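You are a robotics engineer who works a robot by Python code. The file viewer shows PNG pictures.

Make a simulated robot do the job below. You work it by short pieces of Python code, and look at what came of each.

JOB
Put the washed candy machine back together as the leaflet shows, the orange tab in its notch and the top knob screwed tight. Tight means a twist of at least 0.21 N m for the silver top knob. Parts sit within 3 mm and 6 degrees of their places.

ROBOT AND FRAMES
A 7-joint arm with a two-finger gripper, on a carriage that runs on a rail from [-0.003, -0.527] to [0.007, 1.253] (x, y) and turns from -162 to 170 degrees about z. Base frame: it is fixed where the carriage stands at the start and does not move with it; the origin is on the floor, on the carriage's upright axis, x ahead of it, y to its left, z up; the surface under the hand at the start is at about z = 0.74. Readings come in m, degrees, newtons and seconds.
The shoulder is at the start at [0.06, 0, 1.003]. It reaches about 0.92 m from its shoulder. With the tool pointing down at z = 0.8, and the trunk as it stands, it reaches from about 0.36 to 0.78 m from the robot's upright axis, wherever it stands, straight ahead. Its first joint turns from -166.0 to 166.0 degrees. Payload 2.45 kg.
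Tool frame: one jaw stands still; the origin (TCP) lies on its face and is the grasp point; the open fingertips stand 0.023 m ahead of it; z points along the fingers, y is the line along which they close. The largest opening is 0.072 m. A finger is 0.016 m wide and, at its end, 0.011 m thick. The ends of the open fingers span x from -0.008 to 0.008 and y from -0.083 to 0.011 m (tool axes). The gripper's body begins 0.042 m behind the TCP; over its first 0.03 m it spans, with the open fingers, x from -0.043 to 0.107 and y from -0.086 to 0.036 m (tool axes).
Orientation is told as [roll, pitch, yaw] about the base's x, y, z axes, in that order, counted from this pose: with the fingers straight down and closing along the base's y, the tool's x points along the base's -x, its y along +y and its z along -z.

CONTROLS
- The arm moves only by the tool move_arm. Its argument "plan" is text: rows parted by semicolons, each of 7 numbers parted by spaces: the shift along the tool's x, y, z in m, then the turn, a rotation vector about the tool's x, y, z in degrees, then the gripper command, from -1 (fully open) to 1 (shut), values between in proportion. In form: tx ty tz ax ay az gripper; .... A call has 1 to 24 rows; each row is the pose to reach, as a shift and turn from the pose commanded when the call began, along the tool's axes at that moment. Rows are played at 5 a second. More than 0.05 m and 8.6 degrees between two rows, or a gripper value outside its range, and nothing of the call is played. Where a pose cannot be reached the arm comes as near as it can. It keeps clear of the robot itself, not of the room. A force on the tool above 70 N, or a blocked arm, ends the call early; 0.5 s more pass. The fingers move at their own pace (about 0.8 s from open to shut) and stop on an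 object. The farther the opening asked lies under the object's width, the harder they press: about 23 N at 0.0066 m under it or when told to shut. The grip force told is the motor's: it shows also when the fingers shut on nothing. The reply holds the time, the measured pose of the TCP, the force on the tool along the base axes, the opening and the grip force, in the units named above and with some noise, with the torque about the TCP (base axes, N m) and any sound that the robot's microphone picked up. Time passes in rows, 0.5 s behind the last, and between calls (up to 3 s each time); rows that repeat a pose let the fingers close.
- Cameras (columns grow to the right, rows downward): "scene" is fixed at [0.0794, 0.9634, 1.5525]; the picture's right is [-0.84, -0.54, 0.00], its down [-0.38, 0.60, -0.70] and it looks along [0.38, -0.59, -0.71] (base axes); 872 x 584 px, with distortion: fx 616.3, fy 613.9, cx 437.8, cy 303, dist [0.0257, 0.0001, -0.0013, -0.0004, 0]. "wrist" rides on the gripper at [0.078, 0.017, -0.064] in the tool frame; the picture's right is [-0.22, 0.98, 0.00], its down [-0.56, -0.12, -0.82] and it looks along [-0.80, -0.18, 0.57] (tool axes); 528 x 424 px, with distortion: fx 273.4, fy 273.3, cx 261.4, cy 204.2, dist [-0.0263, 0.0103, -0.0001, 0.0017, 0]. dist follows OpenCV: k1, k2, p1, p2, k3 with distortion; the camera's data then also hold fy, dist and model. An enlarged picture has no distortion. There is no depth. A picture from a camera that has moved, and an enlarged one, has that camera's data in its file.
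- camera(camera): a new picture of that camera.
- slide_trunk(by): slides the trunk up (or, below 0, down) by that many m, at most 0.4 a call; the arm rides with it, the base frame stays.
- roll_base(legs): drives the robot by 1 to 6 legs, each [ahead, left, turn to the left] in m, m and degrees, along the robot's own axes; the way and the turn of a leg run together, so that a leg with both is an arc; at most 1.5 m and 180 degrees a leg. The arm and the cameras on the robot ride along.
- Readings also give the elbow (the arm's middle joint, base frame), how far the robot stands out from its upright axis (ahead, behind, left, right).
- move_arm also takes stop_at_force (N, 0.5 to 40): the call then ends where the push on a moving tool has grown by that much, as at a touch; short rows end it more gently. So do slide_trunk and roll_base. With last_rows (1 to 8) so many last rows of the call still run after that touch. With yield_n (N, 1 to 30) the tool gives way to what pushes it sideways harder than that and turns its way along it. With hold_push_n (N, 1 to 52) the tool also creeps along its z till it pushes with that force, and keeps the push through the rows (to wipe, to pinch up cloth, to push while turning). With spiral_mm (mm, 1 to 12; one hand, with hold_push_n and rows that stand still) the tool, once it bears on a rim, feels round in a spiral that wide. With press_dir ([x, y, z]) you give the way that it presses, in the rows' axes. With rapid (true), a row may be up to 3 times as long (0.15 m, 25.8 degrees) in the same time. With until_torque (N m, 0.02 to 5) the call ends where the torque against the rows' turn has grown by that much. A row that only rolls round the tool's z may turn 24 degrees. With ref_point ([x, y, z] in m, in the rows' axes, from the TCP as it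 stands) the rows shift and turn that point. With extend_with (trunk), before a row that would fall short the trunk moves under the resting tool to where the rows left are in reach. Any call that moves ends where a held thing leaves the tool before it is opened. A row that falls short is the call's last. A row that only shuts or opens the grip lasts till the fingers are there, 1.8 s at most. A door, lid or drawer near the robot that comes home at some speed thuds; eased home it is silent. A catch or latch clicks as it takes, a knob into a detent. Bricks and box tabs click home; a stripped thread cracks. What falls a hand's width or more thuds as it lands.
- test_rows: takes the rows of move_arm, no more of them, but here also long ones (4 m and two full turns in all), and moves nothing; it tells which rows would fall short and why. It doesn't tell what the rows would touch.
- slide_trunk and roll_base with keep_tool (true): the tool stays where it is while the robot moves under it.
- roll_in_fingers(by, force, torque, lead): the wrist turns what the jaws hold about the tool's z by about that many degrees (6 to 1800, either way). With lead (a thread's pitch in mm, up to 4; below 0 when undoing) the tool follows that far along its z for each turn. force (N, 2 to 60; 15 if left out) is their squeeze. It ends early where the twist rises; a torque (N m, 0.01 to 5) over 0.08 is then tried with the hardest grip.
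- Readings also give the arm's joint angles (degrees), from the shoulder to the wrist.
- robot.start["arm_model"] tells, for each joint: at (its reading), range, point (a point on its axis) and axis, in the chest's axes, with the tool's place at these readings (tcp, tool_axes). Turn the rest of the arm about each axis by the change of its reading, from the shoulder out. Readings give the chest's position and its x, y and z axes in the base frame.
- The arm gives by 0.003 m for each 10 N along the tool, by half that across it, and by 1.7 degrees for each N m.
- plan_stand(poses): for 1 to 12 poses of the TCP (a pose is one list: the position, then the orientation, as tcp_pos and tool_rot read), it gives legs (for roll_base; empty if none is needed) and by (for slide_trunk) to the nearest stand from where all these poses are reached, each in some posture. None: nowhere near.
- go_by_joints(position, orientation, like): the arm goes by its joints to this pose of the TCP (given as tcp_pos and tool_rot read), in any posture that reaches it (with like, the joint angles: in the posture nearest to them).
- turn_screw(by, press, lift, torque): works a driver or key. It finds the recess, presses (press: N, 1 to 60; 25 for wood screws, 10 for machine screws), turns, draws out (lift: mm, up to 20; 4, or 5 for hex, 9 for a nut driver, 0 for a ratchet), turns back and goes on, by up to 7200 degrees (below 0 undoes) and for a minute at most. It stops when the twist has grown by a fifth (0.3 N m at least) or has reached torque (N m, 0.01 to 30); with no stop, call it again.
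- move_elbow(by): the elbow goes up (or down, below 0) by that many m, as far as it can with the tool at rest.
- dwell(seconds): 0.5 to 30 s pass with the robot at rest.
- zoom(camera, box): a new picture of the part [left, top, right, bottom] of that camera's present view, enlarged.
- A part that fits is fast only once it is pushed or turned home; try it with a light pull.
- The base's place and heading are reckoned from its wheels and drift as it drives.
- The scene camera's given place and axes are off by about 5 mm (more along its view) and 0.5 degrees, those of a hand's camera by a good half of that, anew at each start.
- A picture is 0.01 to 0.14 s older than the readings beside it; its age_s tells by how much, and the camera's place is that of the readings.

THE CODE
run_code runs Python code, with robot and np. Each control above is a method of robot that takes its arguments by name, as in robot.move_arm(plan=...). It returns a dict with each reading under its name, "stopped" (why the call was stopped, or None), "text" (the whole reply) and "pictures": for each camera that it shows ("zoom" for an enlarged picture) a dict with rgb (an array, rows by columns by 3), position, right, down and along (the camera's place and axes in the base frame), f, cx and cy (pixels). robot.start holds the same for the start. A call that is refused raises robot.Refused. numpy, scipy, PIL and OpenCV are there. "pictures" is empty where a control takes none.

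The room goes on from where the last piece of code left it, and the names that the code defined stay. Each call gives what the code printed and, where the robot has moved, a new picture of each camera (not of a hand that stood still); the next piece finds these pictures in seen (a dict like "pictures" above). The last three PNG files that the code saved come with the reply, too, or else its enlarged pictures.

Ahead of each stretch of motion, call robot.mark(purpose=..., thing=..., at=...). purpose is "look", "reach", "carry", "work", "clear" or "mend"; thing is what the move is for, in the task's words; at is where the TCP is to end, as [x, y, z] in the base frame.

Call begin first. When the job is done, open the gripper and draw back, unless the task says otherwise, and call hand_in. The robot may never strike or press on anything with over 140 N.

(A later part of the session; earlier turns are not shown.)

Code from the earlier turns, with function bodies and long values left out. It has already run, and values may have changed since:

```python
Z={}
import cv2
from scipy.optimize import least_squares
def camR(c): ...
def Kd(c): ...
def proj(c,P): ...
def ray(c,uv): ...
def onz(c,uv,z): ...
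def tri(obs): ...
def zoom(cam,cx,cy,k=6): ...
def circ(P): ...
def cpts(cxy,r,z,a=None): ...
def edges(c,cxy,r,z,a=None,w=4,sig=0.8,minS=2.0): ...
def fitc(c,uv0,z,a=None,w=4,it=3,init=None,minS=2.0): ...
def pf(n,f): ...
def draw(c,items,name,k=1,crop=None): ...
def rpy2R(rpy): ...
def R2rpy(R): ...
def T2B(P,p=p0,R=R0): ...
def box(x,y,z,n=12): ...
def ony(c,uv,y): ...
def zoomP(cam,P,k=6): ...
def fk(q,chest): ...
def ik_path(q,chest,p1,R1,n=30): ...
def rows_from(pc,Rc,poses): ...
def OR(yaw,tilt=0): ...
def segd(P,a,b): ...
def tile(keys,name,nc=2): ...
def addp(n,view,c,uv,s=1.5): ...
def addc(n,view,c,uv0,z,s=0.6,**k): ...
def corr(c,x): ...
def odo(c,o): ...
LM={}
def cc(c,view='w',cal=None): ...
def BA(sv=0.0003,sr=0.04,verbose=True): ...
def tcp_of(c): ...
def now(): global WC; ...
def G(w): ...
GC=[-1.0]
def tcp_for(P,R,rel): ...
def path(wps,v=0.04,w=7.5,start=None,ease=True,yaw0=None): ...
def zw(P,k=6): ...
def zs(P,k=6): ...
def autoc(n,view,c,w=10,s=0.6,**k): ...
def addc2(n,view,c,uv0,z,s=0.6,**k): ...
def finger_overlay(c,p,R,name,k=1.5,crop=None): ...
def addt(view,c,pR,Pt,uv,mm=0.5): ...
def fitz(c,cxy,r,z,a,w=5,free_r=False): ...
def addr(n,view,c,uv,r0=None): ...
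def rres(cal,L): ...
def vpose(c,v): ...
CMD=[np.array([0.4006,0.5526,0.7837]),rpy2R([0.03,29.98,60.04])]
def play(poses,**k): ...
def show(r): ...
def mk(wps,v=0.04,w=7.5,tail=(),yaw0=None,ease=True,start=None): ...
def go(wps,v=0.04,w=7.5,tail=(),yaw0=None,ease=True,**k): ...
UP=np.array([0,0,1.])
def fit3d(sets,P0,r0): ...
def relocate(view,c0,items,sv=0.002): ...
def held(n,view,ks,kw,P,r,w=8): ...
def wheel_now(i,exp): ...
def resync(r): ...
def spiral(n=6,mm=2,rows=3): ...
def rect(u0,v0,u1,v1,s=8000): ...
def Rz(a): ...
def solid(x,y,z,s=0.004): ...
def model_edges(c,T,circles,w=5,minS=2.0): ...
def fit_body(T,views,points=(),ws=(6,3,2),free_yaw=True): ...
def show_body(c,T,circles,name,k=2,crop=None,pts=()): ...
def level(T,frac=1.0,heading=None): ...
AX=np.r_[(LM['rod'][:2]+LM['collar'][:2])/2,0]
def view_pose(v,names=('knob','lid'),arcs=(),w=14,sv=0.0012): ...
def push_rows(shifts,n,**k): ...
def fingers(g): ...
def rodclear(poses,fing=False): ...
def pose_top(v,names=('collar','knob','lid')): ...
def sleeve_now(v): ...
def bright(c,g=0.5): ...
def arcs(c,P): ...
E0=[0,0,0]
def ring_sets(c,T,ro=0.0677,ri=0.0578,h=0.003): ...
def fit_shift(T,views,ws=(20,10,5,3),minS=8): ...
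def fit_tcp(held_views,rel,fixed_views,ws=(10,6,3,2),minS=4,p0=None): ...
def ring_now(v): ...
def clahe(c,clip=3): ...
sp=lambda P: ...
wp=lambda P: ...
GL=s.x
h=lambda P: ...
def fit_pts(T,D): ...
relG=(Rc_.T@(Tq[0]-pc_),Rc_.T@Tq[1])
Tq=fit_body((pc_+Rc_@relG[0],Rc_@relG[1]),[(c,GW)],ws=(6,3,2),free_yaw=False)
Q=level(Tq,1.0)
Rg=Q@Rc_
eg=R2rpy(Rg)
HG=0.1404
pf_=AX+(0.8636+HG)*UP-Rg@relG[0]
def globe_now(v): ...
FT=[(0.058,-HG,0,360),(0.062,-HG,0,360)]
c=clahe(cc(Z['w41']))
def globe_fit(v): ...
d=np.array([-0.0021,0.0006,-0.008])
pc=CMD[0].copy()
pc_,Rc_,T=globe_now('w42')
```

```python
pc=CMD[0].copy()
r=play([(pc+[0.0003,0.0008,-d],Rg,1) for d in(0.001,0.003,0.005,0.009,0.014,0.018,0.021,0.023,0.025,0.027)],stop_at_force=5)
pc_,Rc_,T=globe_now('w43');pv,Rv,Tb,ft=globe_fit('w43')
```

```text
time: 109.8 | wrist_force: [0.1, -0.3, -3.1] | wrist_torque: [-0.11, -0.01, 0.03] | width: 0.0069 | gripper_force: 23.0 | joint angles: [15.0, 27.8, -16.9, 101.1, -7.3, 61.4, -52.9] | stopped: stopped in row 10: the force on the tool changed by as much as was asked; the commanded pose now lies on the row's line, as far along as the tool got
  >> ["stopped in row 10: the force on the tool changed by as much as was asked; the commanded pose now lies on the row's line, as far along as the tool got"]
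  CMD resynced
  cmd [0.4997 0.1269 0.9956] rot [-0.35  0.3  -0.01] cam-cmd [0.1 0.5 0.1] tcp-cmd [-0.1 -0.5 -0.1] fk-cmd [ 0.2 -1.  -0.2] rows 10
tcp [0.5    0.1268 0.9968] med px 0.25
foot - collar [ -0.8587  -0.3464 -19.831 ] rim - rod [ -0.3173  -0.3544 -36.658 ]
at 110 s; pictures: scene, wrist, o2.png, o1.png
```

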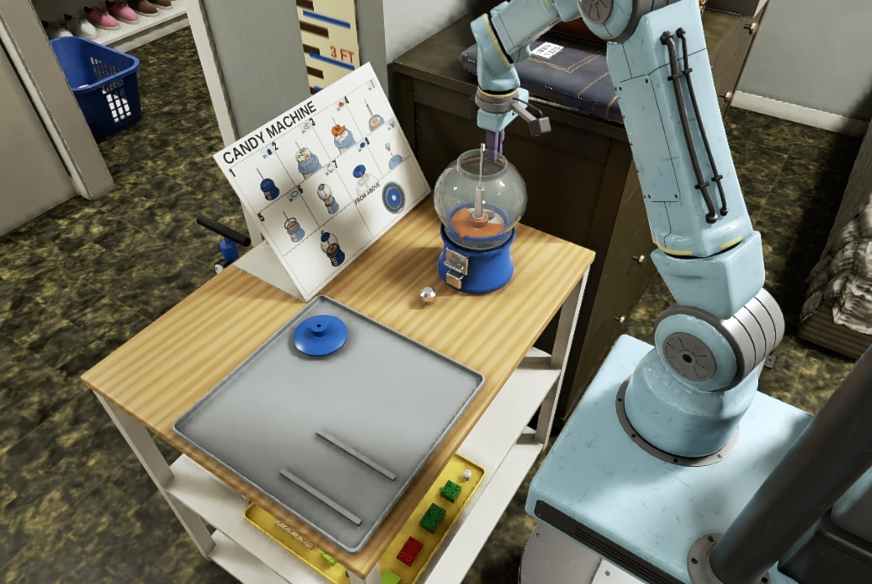

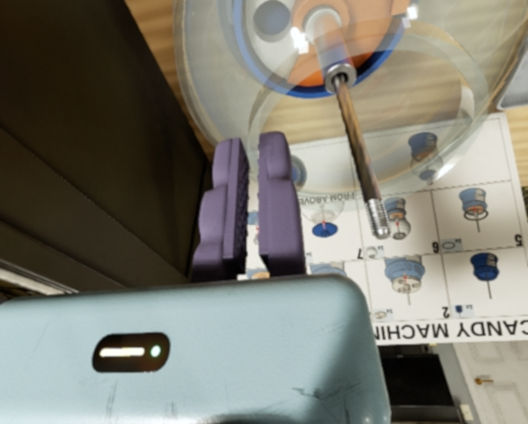

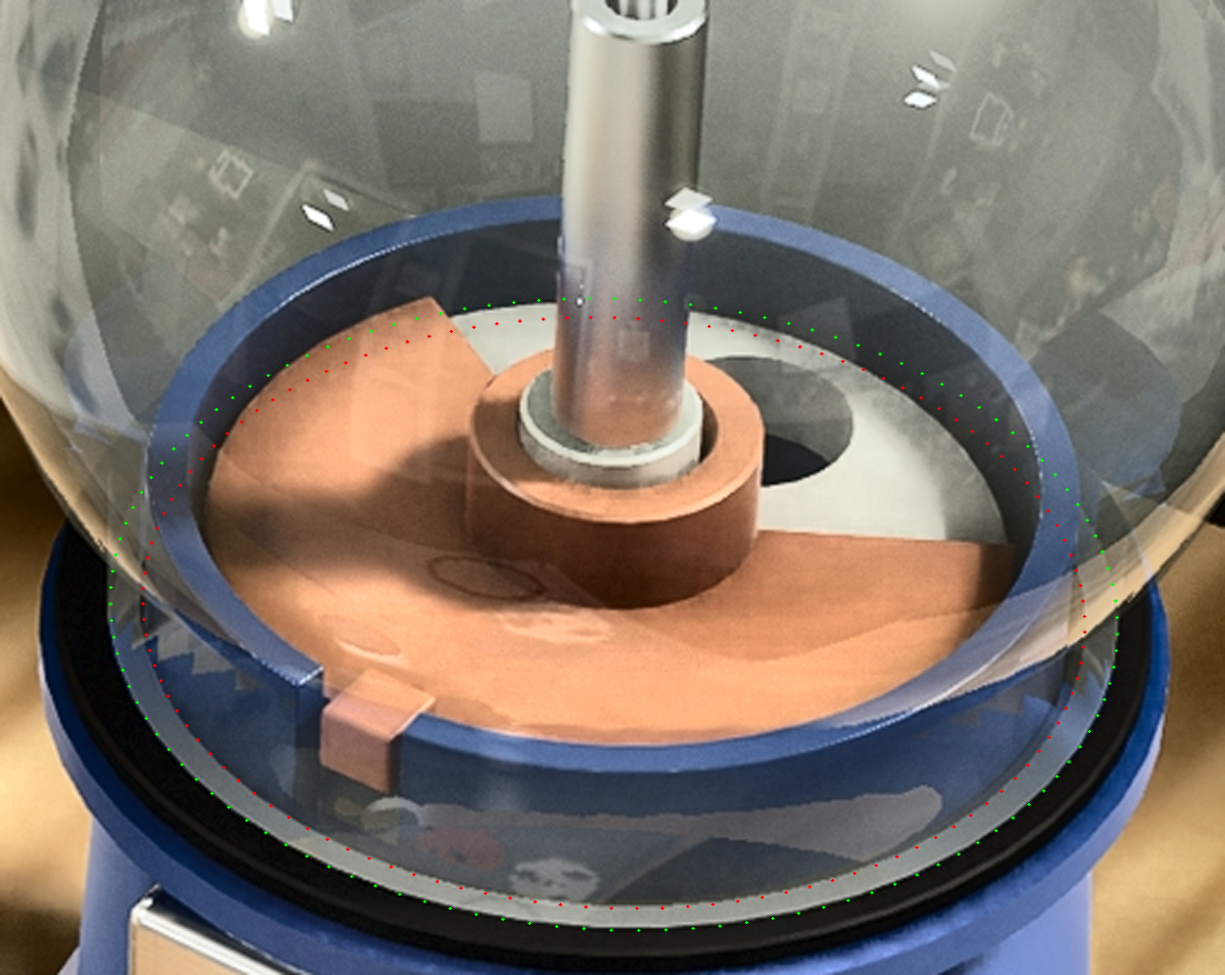

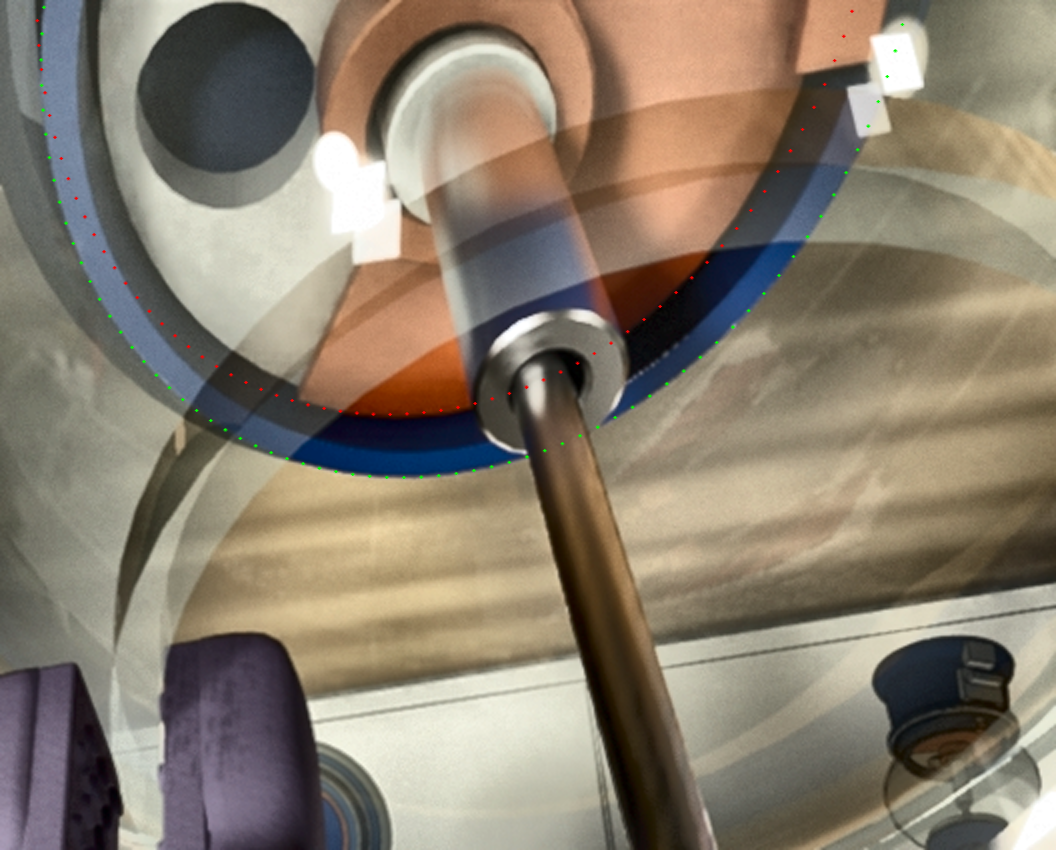

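```python
P43=pv.copy();D43=pv-tcp_of(WC)[0]
def shifted(c,d):
    e=cc(c);e['position']=e['position']+d;return e
Z['w43L']=zoom('wrist',440,275,3.2)
cl=cc(Z['lid'],'S');L=LM['lid'];pf('hub',fitc(cl,None,L[2],init=(L[:2],0.014)))
print('hub foot',fitz(cc(Z['w37l']),L[:2]+[-0.0004,0.0004],0.014,0.765,np.linspace(70,180,30),w=10),fitz(cl,L[:2],0.014,0.765,np.linspace(90,190,30),w=6))
print('rim top',fitz(cl,L[:2],0.047,0.757,np.r_[np.linspace(-120,40,60)],w=6,free_r=True))
print('rim bottom',fitz(cl,L[:2],0.047,0.752,np.linspace(90,190,40),w=4))
Z['lf']=zoom('scene',290,205,6)
draw(Z['w43L'],[],'o1.png',k=2);draw(Z['lf'],[],'o2.png',k=1)
```

```text
hub            c=[0.6329 0.4735] d=27.92mm z=0.7788 rms=0.04 n=120
hub foot (np.float64(0.7654365303991981), 0.014, np.float64(0.03075587789899692), 30) (np.float64(0.7652373579628158), 0.014, np.float64(0.0625243518263905), 30)
rim top (np.float64(0.7566871704936814), np.float64(0.04684296980902486), np.float64(0.038333206602601116), 60)
rim bottom (np.float64(0.7530075988906053), 0.047, np.float64(0.03936891037666437), 40)
at 110 s; pictures: o1.png, o2.png
```

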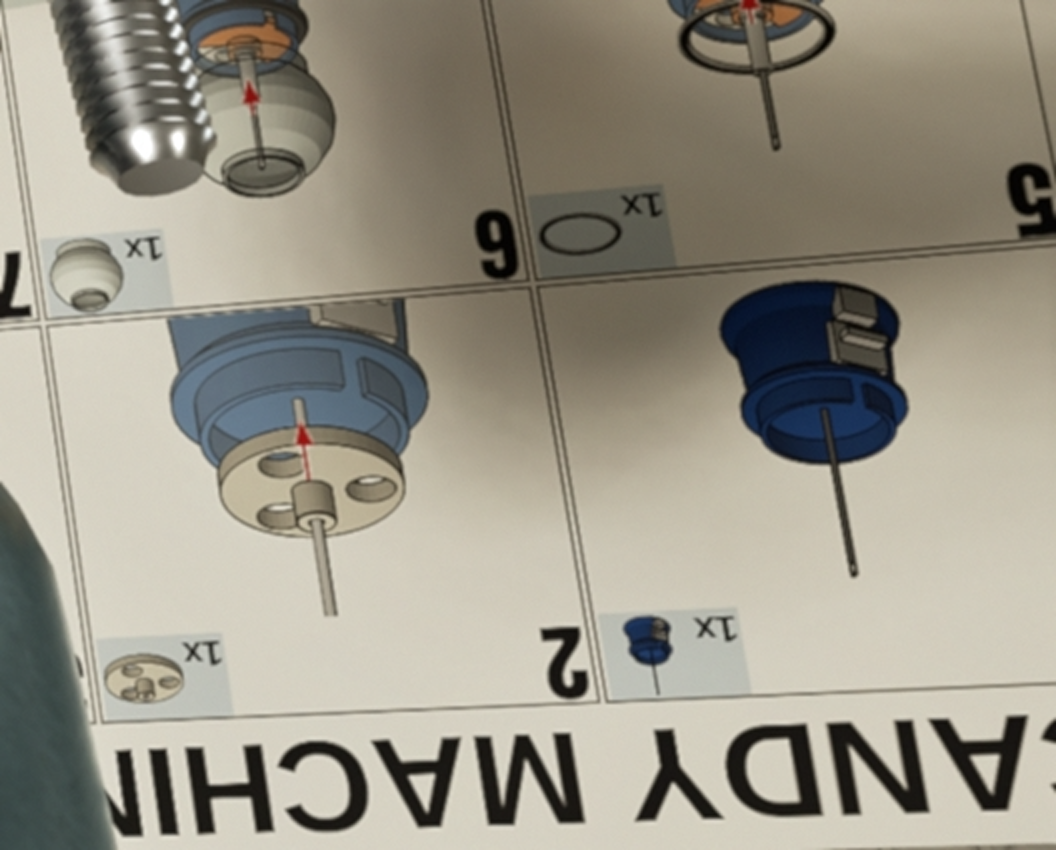

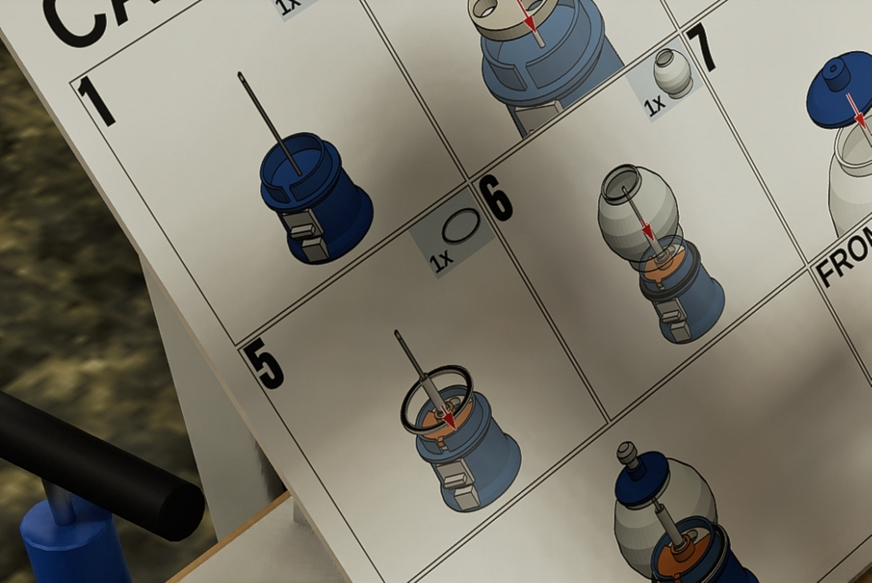

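```python
c43=shifted(Z['w43L'],D43)
u=proj(c43,LM['rod'])[0];print('rod px',u,h((161,177)))
LA=tri([(c43,h((533.5,285))),(cc(Z['lf'],'S'),(469.5,181))]);LB=tri([(c43,h((45,325))),(cc(Z['lf'],'S'),(681,32))]);print(LA,LB)
CMD[:]=[pv,Rv];pc=pv.copy()
pl=np.array([L[0],L[1]+0.014+0.0006,0.7653+0.0015+0.023])
p1=pc+[0,0.004,0]
rel=[(pc-0.0008*UP,Rv,G(0.018)),(p1,Rv,G(0.02))];GC[0]=rel[-1][2]
poses=mk([(p1+[0.002,0,0.03],E0,G(0.022)),(np.array([0.53,0.175,1.07]),E0,G(0.03)),(np.array([0.605,0.38,0.985]),E0,G(0.042)),(pl+[0,0.005,0.03],E0,G(0.044))],start=(p1,Rv),v=0.04)
print(rodclear(rel+poses),rodclear(rel+poses,True));print(np.array([x[0] for x in poses]))
if min(rodclear(rel+poses).min(),rodclear(rel+poses,True).min())>8:
    robot.mark(purpose='clear',thing='clear globe',at=p1.tolist())
    r=play(rel)
    robot.mark(purpose='reach',thing='blue lid',at=pl.tolist())
    r=play(poses)
    Z['w44']=zw(L,3);Z['b44']=zs(AX+0.91*UP,4.5)
    tile(['w44'],'t1.png',1);tile(['b44'],'t3.png',1)
```

```text
rod px [74.404  84.4788] [80.25 88.25]
(array([0.8053, 0.3091, 0.9035]), array([0.0001, 0.0001])) (array([0.8042, 0.2091, 0.9037]), array([0.0005, 0.0005]))
[ 14.  15.  28.  59.  83.  89.  85.  81.  87. 105. 130. 158. 184. 208. 229. 246. 259. 264.] [ 23.  19.  19.  15.  21.  36.  46.  70. 100. 131. 161. 191. 217. 240. 261. 278. 291. 296.]
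[[0.5004 0.1308 1.01  ]
 [0.5059 0.1352 1.0406]
 [0.5212 0.1592 1.0649]
 [0.5382 0.1919 1.0686]
 [0.5526 0.2258 1.0605]
 [0.5654 0.2594 1.0489]
 [0.5772 0.2924 1.035 ]
 [0.5881 0.3249 1.0191]
 [0.5981 0.3565 1.001 ]
 [0.6068 0.3865 0.9799]
 [0.6144 0.4132 0.9544]
 [0.6208 0.4367 0.9255]
 [0.626  0.4571 0.8942]
 [0.6299 0.4749 0.8612]
 [0.6323 0.4881 0.832 ]
 [0.6329 0.493  0.8198]]
time: 110.8 | wrist_force: [-0.3, -0.8, -0.8] | wrist_torque: [0.01, -0.04, -0.04] | width: 0.0186 | gripper_force: 0.0 | joint angles: [14.4, 27.7, -16.8, 101.6, -7.2, 60.9, -52.1] | stopped: None
  cmd [0.5    0.1308 0.9968] rot [-0.41  0.27 -0.03] cam-cmd [ 0.2  0.5 -1.3] tcp-cmd [-0.3  1.2 -2.2] fk-cmd [ 0.8  0.6 -3.1] rows 2
time: 114.5 | wrist_force: [0.5, 0.0, 0.3] | wrist_torque: [-0.01, 0.04, -0.01] | width: 0.0441 | gripper_force: 0.0 | joint angles: [-18.9, 52.9, -8.6, 86.7, -1.6, 47.7, -7.9] | stopped: None
  cmd [0.6329 0.493  0.8198] rot [ 0.27 -0.21  0.32] cam-cmd [-0.2 -0.2 -2.4] tcp-cmd [ 0.7  0.3 -2. ] fk-cmd [ 0.6 -0.7 -3.5] rows 16
at 114 s; pictures: scene, wrist, t1.png, t3.png
```

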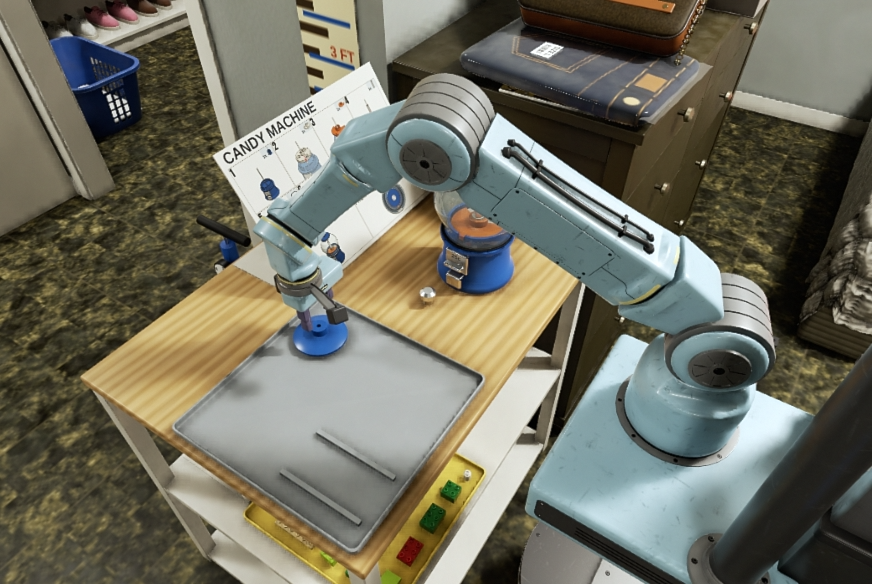

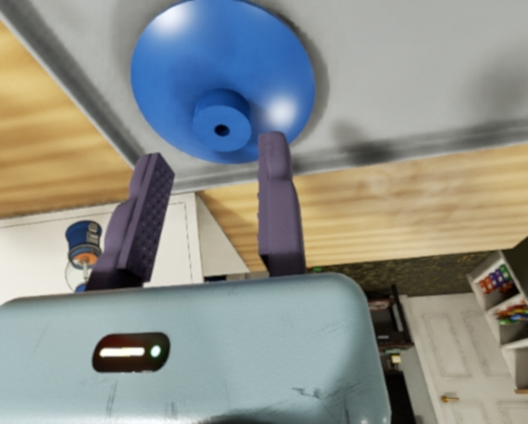

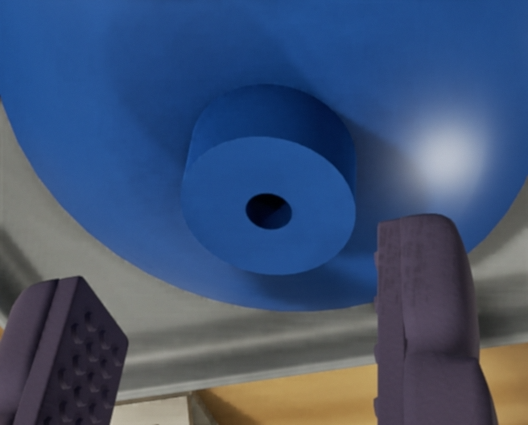

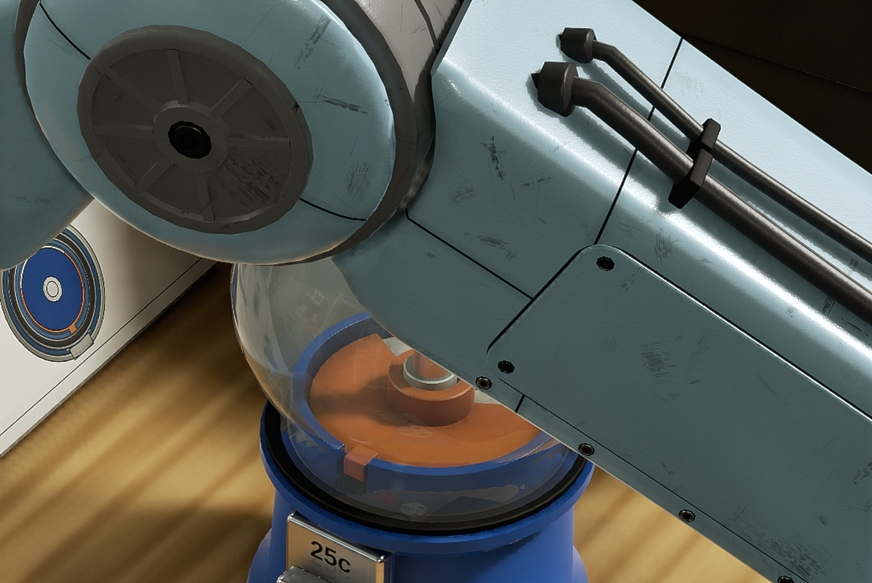

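```python
LC_=[(0.014,0,0,360),(0.00365,0,0,360),(0.04685,-0.0221,-100,10)]
c=bright(cc(Z['w44']),.7);Z['w44b']=zw(L-0.02*UP,2)
Tl=fit_shift((L,np.eye(3)),[(c,LC_),(cc(Z['w44b']),[(0.04685,-0.0221,-130,10),(0.04685,-0.0221,50,80)])],ws=(12,6,3,2),minS=3)
pc_,Rc_=tcp_of(WC);pv=pc_-(Tl[0]-L);print(pv,(pv-CMD[0])*1e3);CMD[:]=[pv,Rc_]
r=go([(pl+[0,0.003,0.012],E0,G(0.042)),(pl,E0,G(0.038))],v=0.01,tail=(G(0.033),1.0))
def lid_inhand(v):
    pc_,Rc_=tcp_of(WC);P=pc_+Rc_@[0,-0.0135,0.011]
    Z[v]=zw(P,3);Z[v+'b']=zw(P-0.02*UP,1.7)
    T=fit_shift((P,np.eye(3)),[(bright(cc(Z[v]),.7),[(0.014,0,110,400),(0.00365,0,0,360)]),(cc(Z[v+'b']),[(0.04685,-0.0221,-130,-75),(0.04685,-0.0221,60,85),(0.04685,-0.0258,110,210)])],ws=(12,6,3),minS=3)
    T=fit_body(T,[(bright(cc(Z[v]),.7),[(0.014,0,110,400),(0.00365,0,0,360)]),(cc(Z[v+'b']),[(0.04685,-0.0221,-120,-75),(0.04685,-0.0221,60,80),(0.04685,-0.0258,110,210)])],ws=(3,2),free_yaw=False)
    print('in hand',Rc_.T@(T[0]-pc_));return (Rc_.T@(T[0]-pc_),Rc_.T@T[1]),T
relL,Tl=lid_inhand('w45')
LD=[(0.014,0,0,360),(0.04685,-0.0221,0,360),(0.04685,-0.0258,0,360)]
show_body(cc(Z['w45b']),Tl,LD,'o1.png')
```

```text
shift fit [0.6326 0.4738 0.7784] med px 0.24
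[0.633  0.4925 0.8178] [ 0.0937 -0.578  -2.0104]
time: 116.8 | wrist_force: [0.5, -0.2, 0.8] | wrist_torque: [-0.04, 0.06, 0.0] | width: 0.0277 | gripper_force: 22.9 | joint angles: [-19.6, 55.8, -10.0, 86.4, 0.9, 45.5, -8.3] | stopped: None
  >> ['mean force: [0.01, 0.14, -0.01]']
  cmd [0.6329 0.488  0.7898] rot [-0.28  0.11 -0.31] cam-cmd [0.9 1.9 1.2] tcp-cmd [0.8 2.1 1.3] fk-cmd [ 0.2  1.1 -0.7] rows 7
shift fit [0.6344 0.4756 0.7782] med px 0.27
body [0.634  0.4758 0.7786] axis lean deg [0.17 0.07] heading -0.0 med px 0.24
in hand [-0.0003 -0.0141  0.0125]
at 117 s; pictures: scene, wrist, o1.png
```

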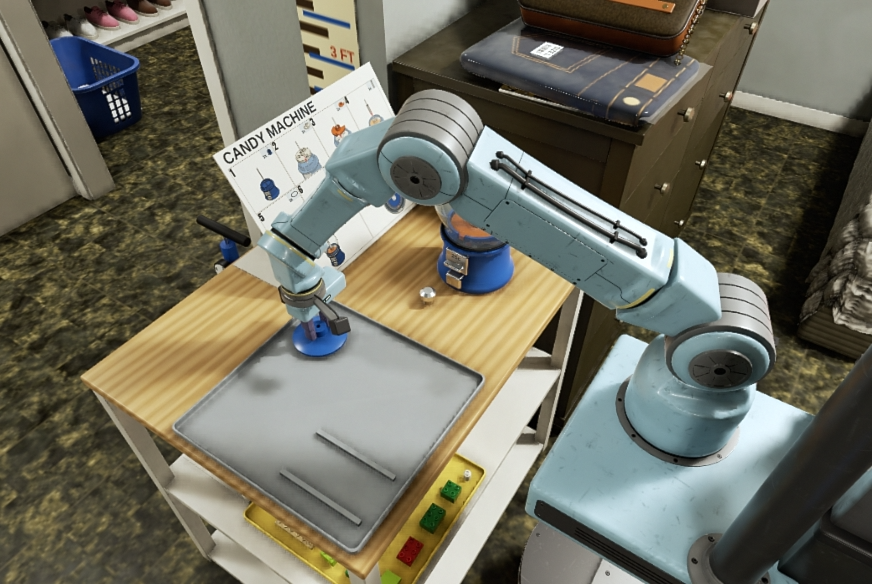

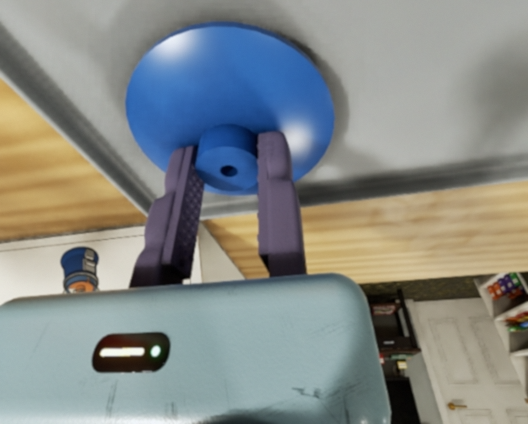

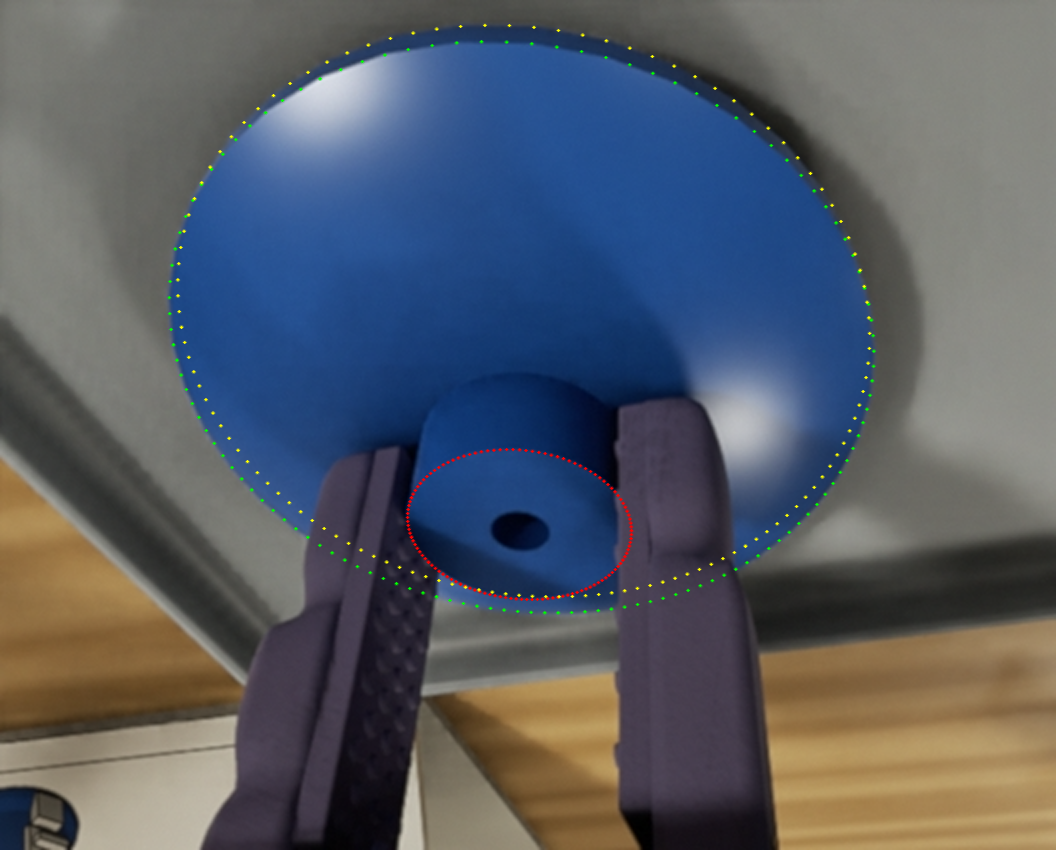

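```python
Rl=relL[1].T;el_=R2rpy(Rl);el_[2]=0;Rl=rpy2R(el_);print(el_)
CMD[:]=[CMD[0]+[0.0006,0.0015,0.001],tcp_of(WC)[1]]
pt=tcp_for(LM['rod']+(0.0345+0.008)*UP,Rl,relL[0]);pc=CMD[0].copy()
robot.mark(purpose='carry',thing='blue lid',at=tcp_for(AX+1.0093*UP,Rl,relL[0]).tolist())
r=go([(pc+[-0.006,-0.01,0.055],el_,1),(np.array([0.565,0.335,1.04]),el_,1),(pt+[0.012,0.028,0.012],el_,1),(pt,el_,1)])
relL2,Tl=lid_inhand('w46')
Z['w46g']=zs(Tl[0]-0.04*UP,6);Z['w46L']=zw((LA[0]+LB[0])/2,4)
show_body(cc(Z['w46g'],'S'),Tl,LD,'o1.png',k=2,crop=(200,80,680,583));draw(cc(Z['w46L']),[LA[0],LB[0]],'o2.png',k=2)
```

```text
[-0.2026 -0.0597  0.    ]
time: 120.1 | wrist_force: [0.3, 0.3, -1.0] | wrist_torque: [0.03, -0.01, 0.02] | width: 0.0277 | gripper_force: 22.9 | joint angles: [8.6, 19.7, -17.3, 98.8, -14.1, 73.5, -49.3] | stopped: None
  cmd [0.5006 0.1794 1.0757] rot [-0.19 -0.03  0.17] cam-cmd [-1.9 -0.4 -0.6] tcp-cmd [-1.5 -0.7 -0.1] fk-cmd [-2.  -0.8 -1.2] rows 14
shift fit [0.499  0.165  1.0627] med px 0.26
body [0.4991 0.165  1.0627] axis lean deg [0.05 0.19] heading 0.0 med px 0.25
in hand [-0.0003 -0.014   0.0124]
at 120 s; pictures: scene, wrist, o1.png, o2.png
```

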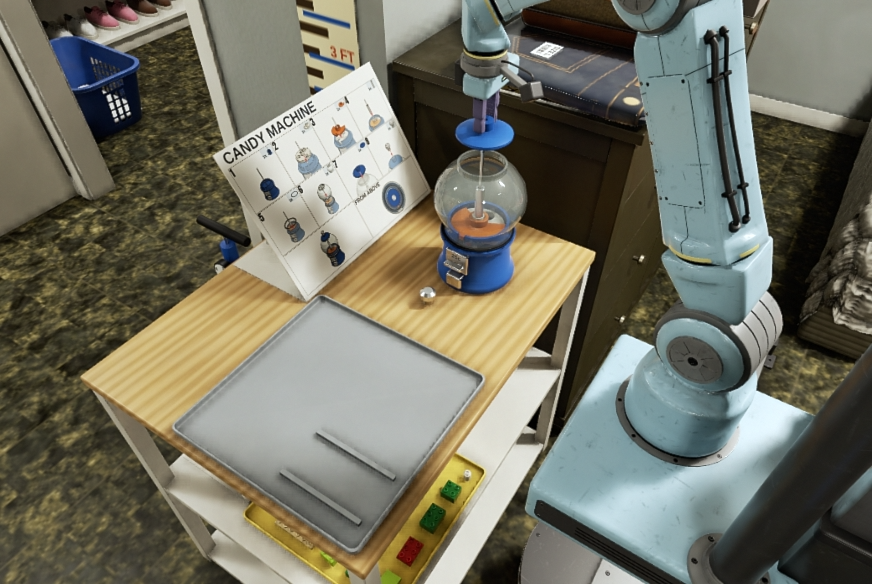

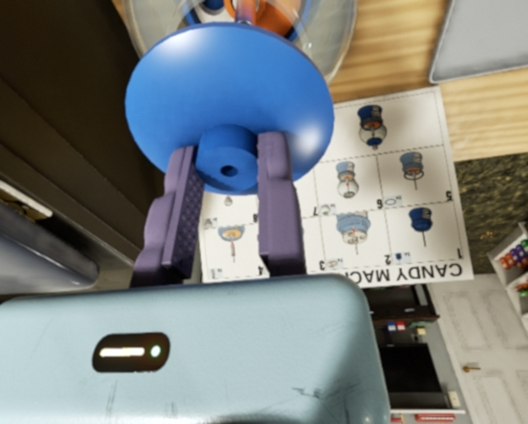

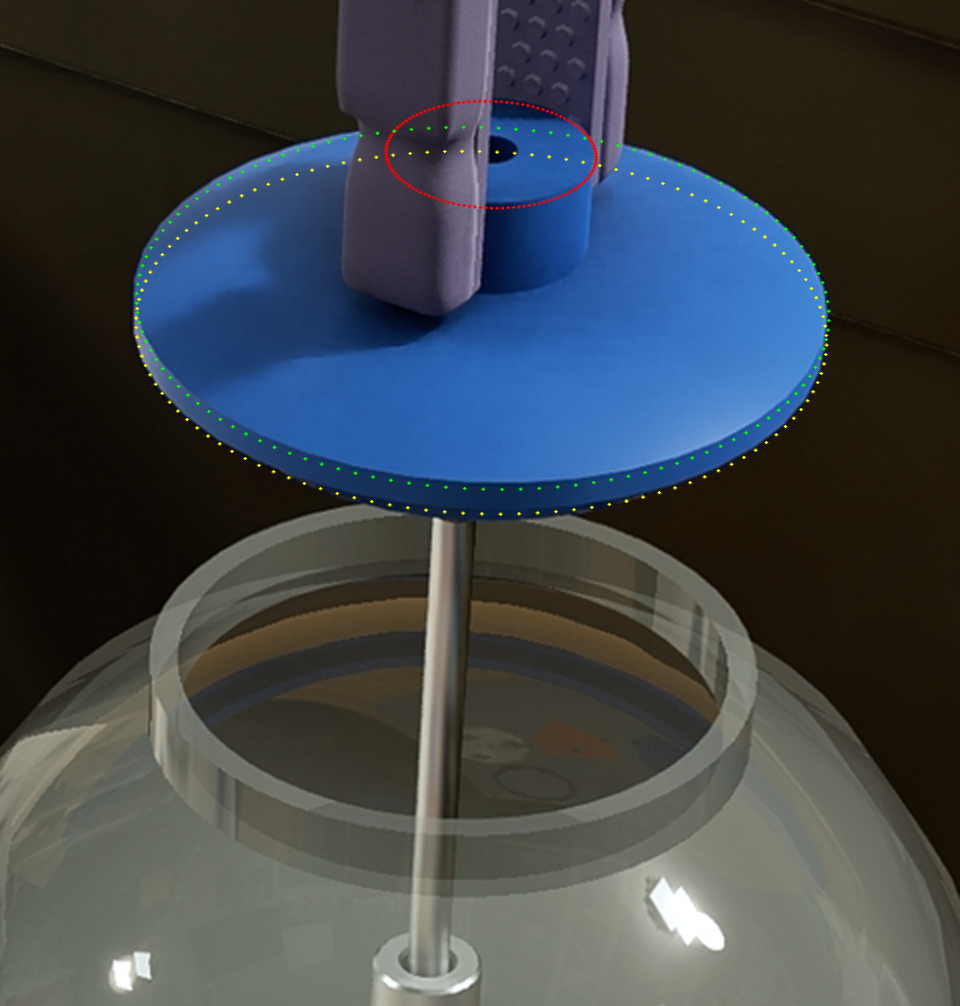

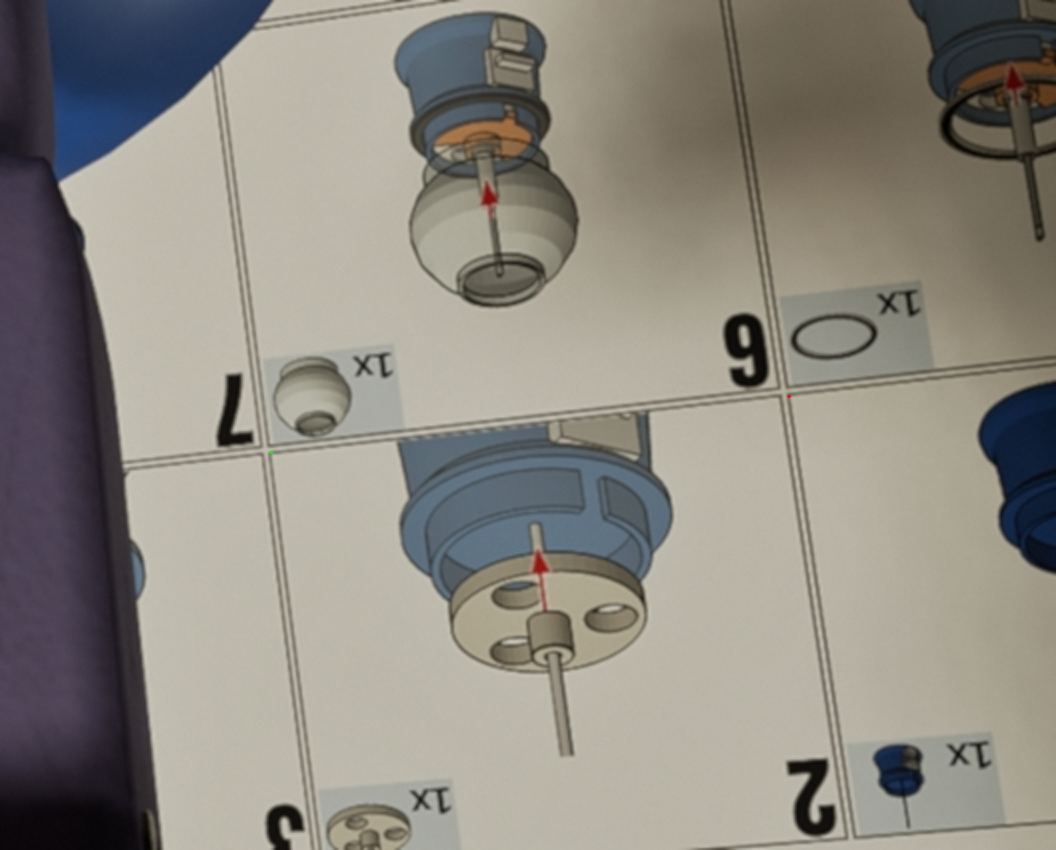

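```python
LS=[(0.04685,-0.0221,-20,250),(0.04685,-0.0258,45,85),(0.04685,-0.0258,150,195),(0.014,0,130,215)]
TPL={k:(P,cv2.getRectSubPix(cv2.cvtColor(Z['w46L']['rgb'],cv2.COLOR_RGB2GRAY),(51,51),tuple(map(float,h(u))))) for k,P,u in(('A',LA[0],(783,392.5)),('B',LB[0],(265.5,450.5)))}
def lid_now(v,zl=None):
    pc_,Rc_=tcp_of(WC);P=pc_+Rc_@relL[0]
    cg=cc(zs(P-0.04*UP,6),'S');cL=cc(zl or zw((LA[0]+LB[0])/2,4));cw=cc(zoom('wrist',245,60,3.5))
    pts=[]
    for k,(Pk,t) in TPL.items():
        m=cv2.matchTemplate(cv2.cvtColor(cL['rgb'],cv2.COLOR_RGB2GRAY),t,cv2.TM_CCOEFF_NORMED);j,i=np.unravel_index(m.argmax(),m.shape)
        sub=lambda a,b,c_:0.5*(a-c_)/(a-2*b+c_)
        pts.append((Pk,np.array([i+sub(*m[j,i-1:i+2])+25,j+sub(*m[j-1:j+2,i])+25])))
    p=pc_.copy();Rb=Rc_@relL[1];Th=lambda p:(p+Rc_@relL[0],Rb);Tf=lambda p:(LM['collar']+pc_-p,np.eye(3))
    for w in(7,4,3,2):
        E=[(cg,model_edges(cg,Th(p),LS,w,4),Th),(cw,model_edges(cw,Tf(p),[(0.05185,0,-100,-55),(0.05185,0,50,85),(0.0567,0,-100,-60),(0.0567,0,50,80)],w,4),Tf)]
        f=lambda x:np.concatenate([((proj(c,T2B(M,*Tx(x)))-e)*n).sum(1) for c,(M,e,n),Tx in E]+[(proj(cL,Pk+pc_-x)[0]-u)*2 for Pk,u in pts])
        s=least_squares(f,p,x_scale=.001,loss='soft_l1',f_scale=0.7);p=s.x
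    print('tcp',p,'med',np.median(abs(s.fun)).round(2),'leaflet res',(s.fun[-4:]/2).round(1))
    print('lid hub top - rod tip',(Th(p)[0]-LM['rod'])*1e3)
    show_body(cg,Th(p),LD,'o1.png',k=2,crop=(200,80,680,583));draw(cw,[T2B(cpts((0,0),rr,0),*Tf(p)) for rr in(0.05185,0.0567)],'o2.png',k=2,crop=(0,0,528,200))
    return p,Rc_,Th(p)
pv,Rv,Tl=lid_now('w46',Z['w46L'])
```

```text
tcp [0.4988 0.1796 1.0761] med 0.41 leaflet res [ 0.7 -0.3  1.1 -1.1]
lid hub top - rod tip [-1.8129  0.1672 42.889 ]
at 120 s; pictures: o1.png, o2.png
```

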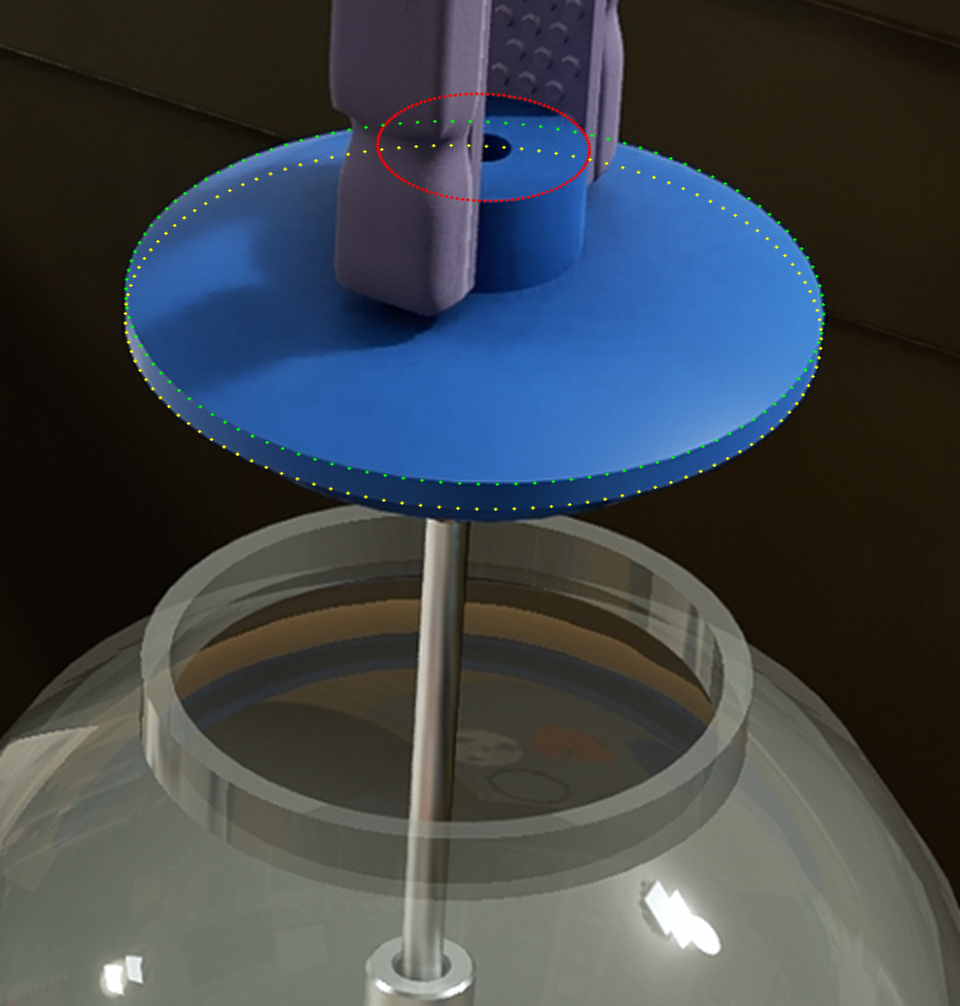

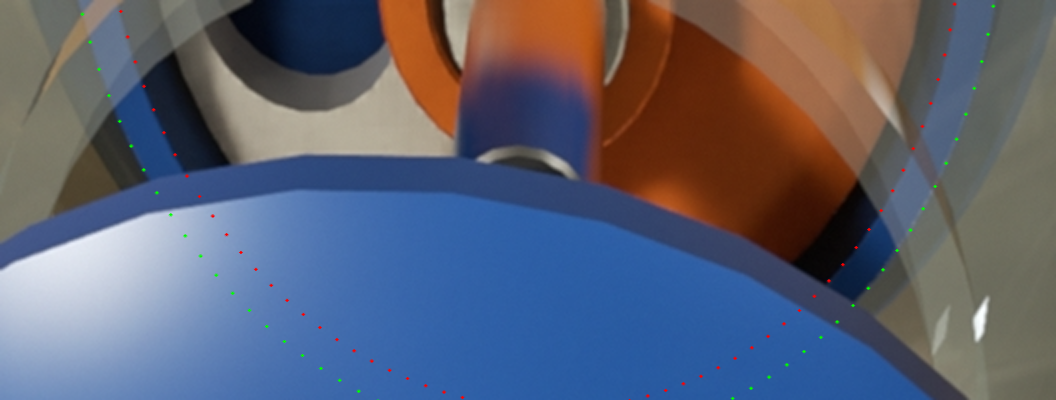

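```python
pf('globe rim',fitc(cc(Z['w46g'],'S'),None,0.9835,init=(AX[:2],GL[3]),w=4))
d=np.array([0.0013,0.0,-0.006]);pc=CMD[0].copy()
r=play([(pc+d*[0.8,0.8,0.4],Rl,1),(pc+d,Rl,1)],stop_at_force=4)
pv,Rv,Tl=lid_now('w47')
```

```text
globe rim      c=[0.5002 0.1647] d=85.69mm z=0.9835 rms=0.08 n=106
time: 120.9 | wrist_force: [-0.2, -1.0, -1.6] | wrist_torque: [0.0, -0.03, -0.01] | width: 0.0277 | gripper_force: 22.5 | joint angles: [8.6, 20.3, -17.2, 99.0, -13.6, 72.6, -48.8] | stopped: None
  cmd [0.5019 0.1794 1.0697] rot [-0.14 -0.01  0.06] cam-cmd [-1.1 -0.7 -0.2] tcp-cmd [-0.9 -0.3 -1.5] fk-cmd [-0.9 -0.6 -1.3] rows 2
tcp [0.5011 0.1802 1.0705] med 0.45 leaflet res [ 1.7  0.1  1.9 -0.4]
lid hub top - rod tip [ 0.4946  0.7407 37.2786]
at 121 s; pictures: scene, wrist, o1.png, o2.png
```

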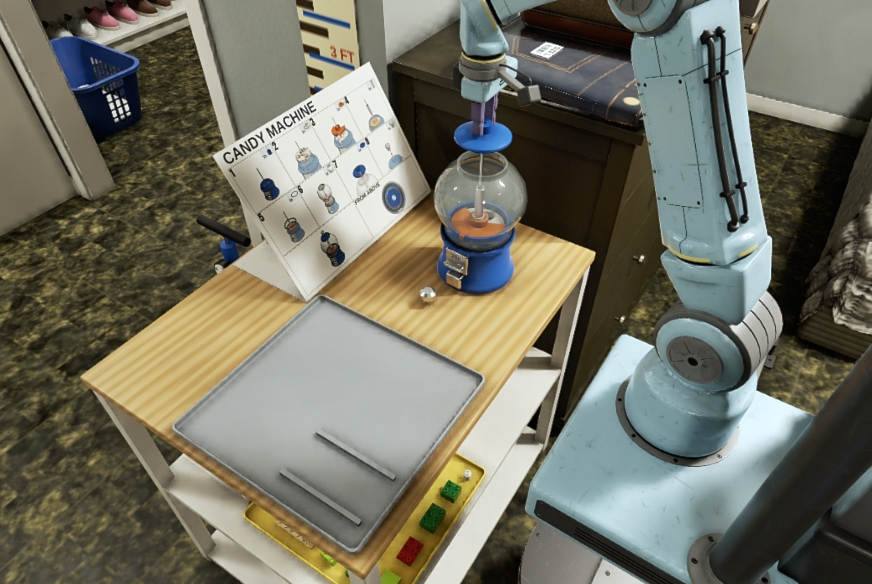

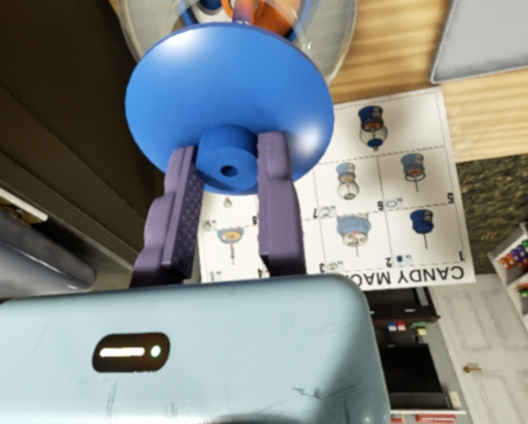

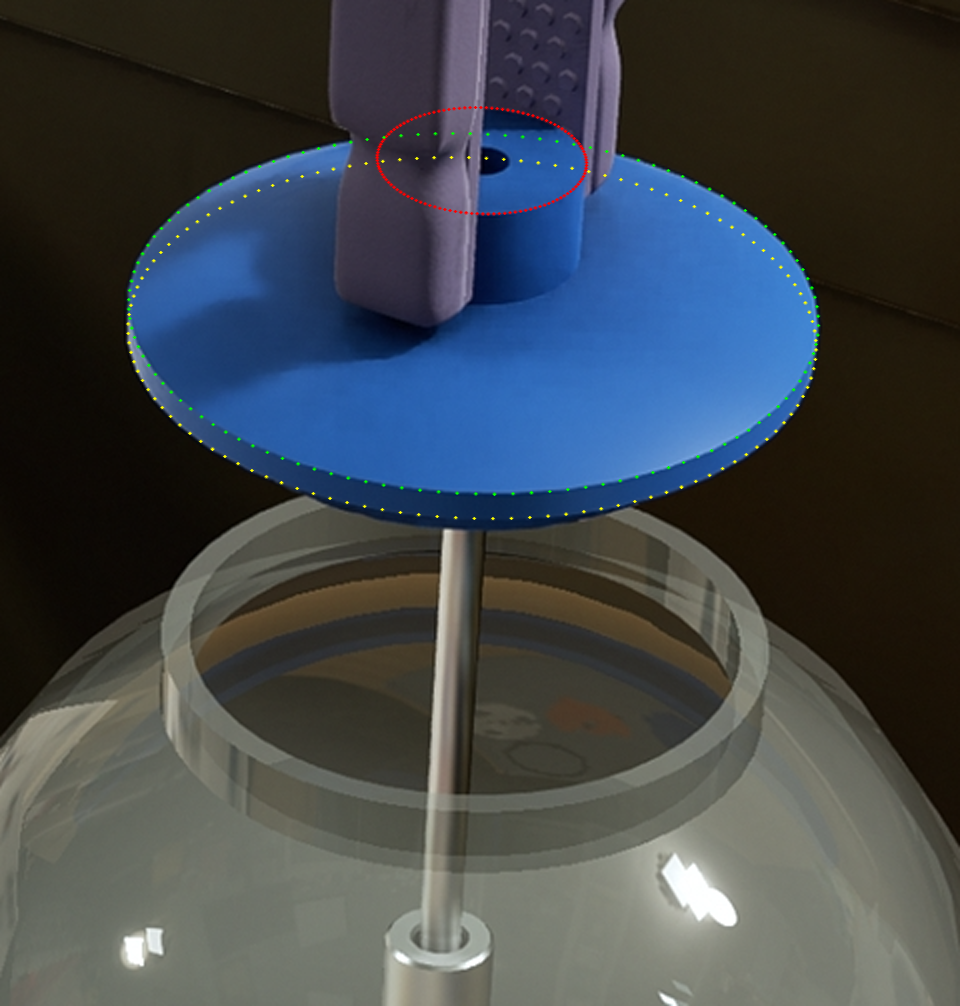

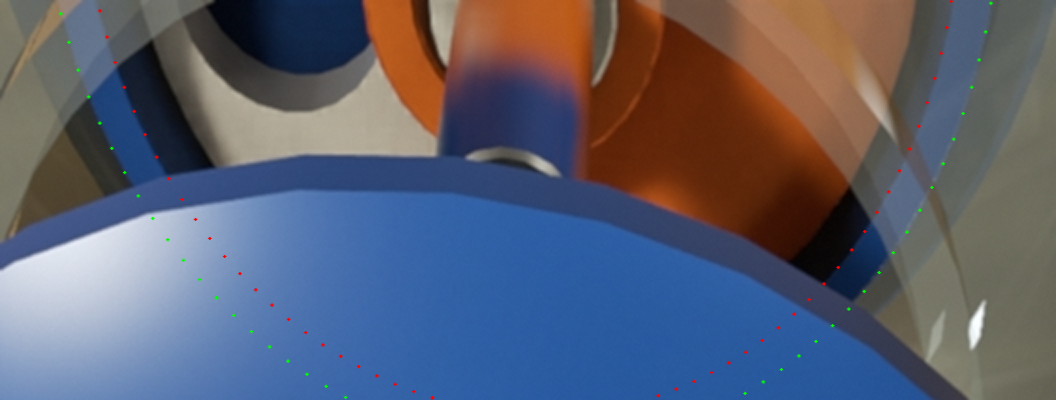

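```python
pc=CMD[0].copy()
r=play([(pc+[-0.0005,-0.0005,-d],Rl,1) for d in(0.001,0.003,0.006,0.012,0.016,0.02,0.028,0.036,0.040,0.043,0.046,0.048,0.05,0.052)],stop_at_force=5)
pv,Rv,Tl=lid_now('w48')
```

```text
time: 124.0 | wrist_force: [0.0, 0.8, -2.1] | wrist_torque: [0.05, 0.02, -0.03] | width: 0.0277 | gripper_force: 23.1 | joint angles: [9.2, 22.9, -16.6, 103.1, -9.8, 64.5, -47.2] | stopped: stopped in row 12: the force on the tool changed by as much as was asked; the commanded pose now lies on the row's line, as far along as the tool got
  >> ["stopped in row 12: the force on the tool changed by as much as was asked; the commanded pose now lies on the row's line, as far along as the tool got"]
  CMD resynced
  cmd [0.501  0.1788 1.0271] rot [-0.14  0.01  0.05] cam-cmd [ 0.  -0.6 -0.1] tcp-cmd [-0.   0.6  0.1] fk-cmd [ 0.1 -0.6 -1.1] rows 14
tcp [0.5011 0.179  1.0273] med 0.39 leaflet res [ 2.8  0.8  3.3 -0.1]
lid hub top - rod tip [ 0.4319 -0.4123 -5.9271]
at 124 s; pictures: scene, wrist, o1.png, o2.png
```

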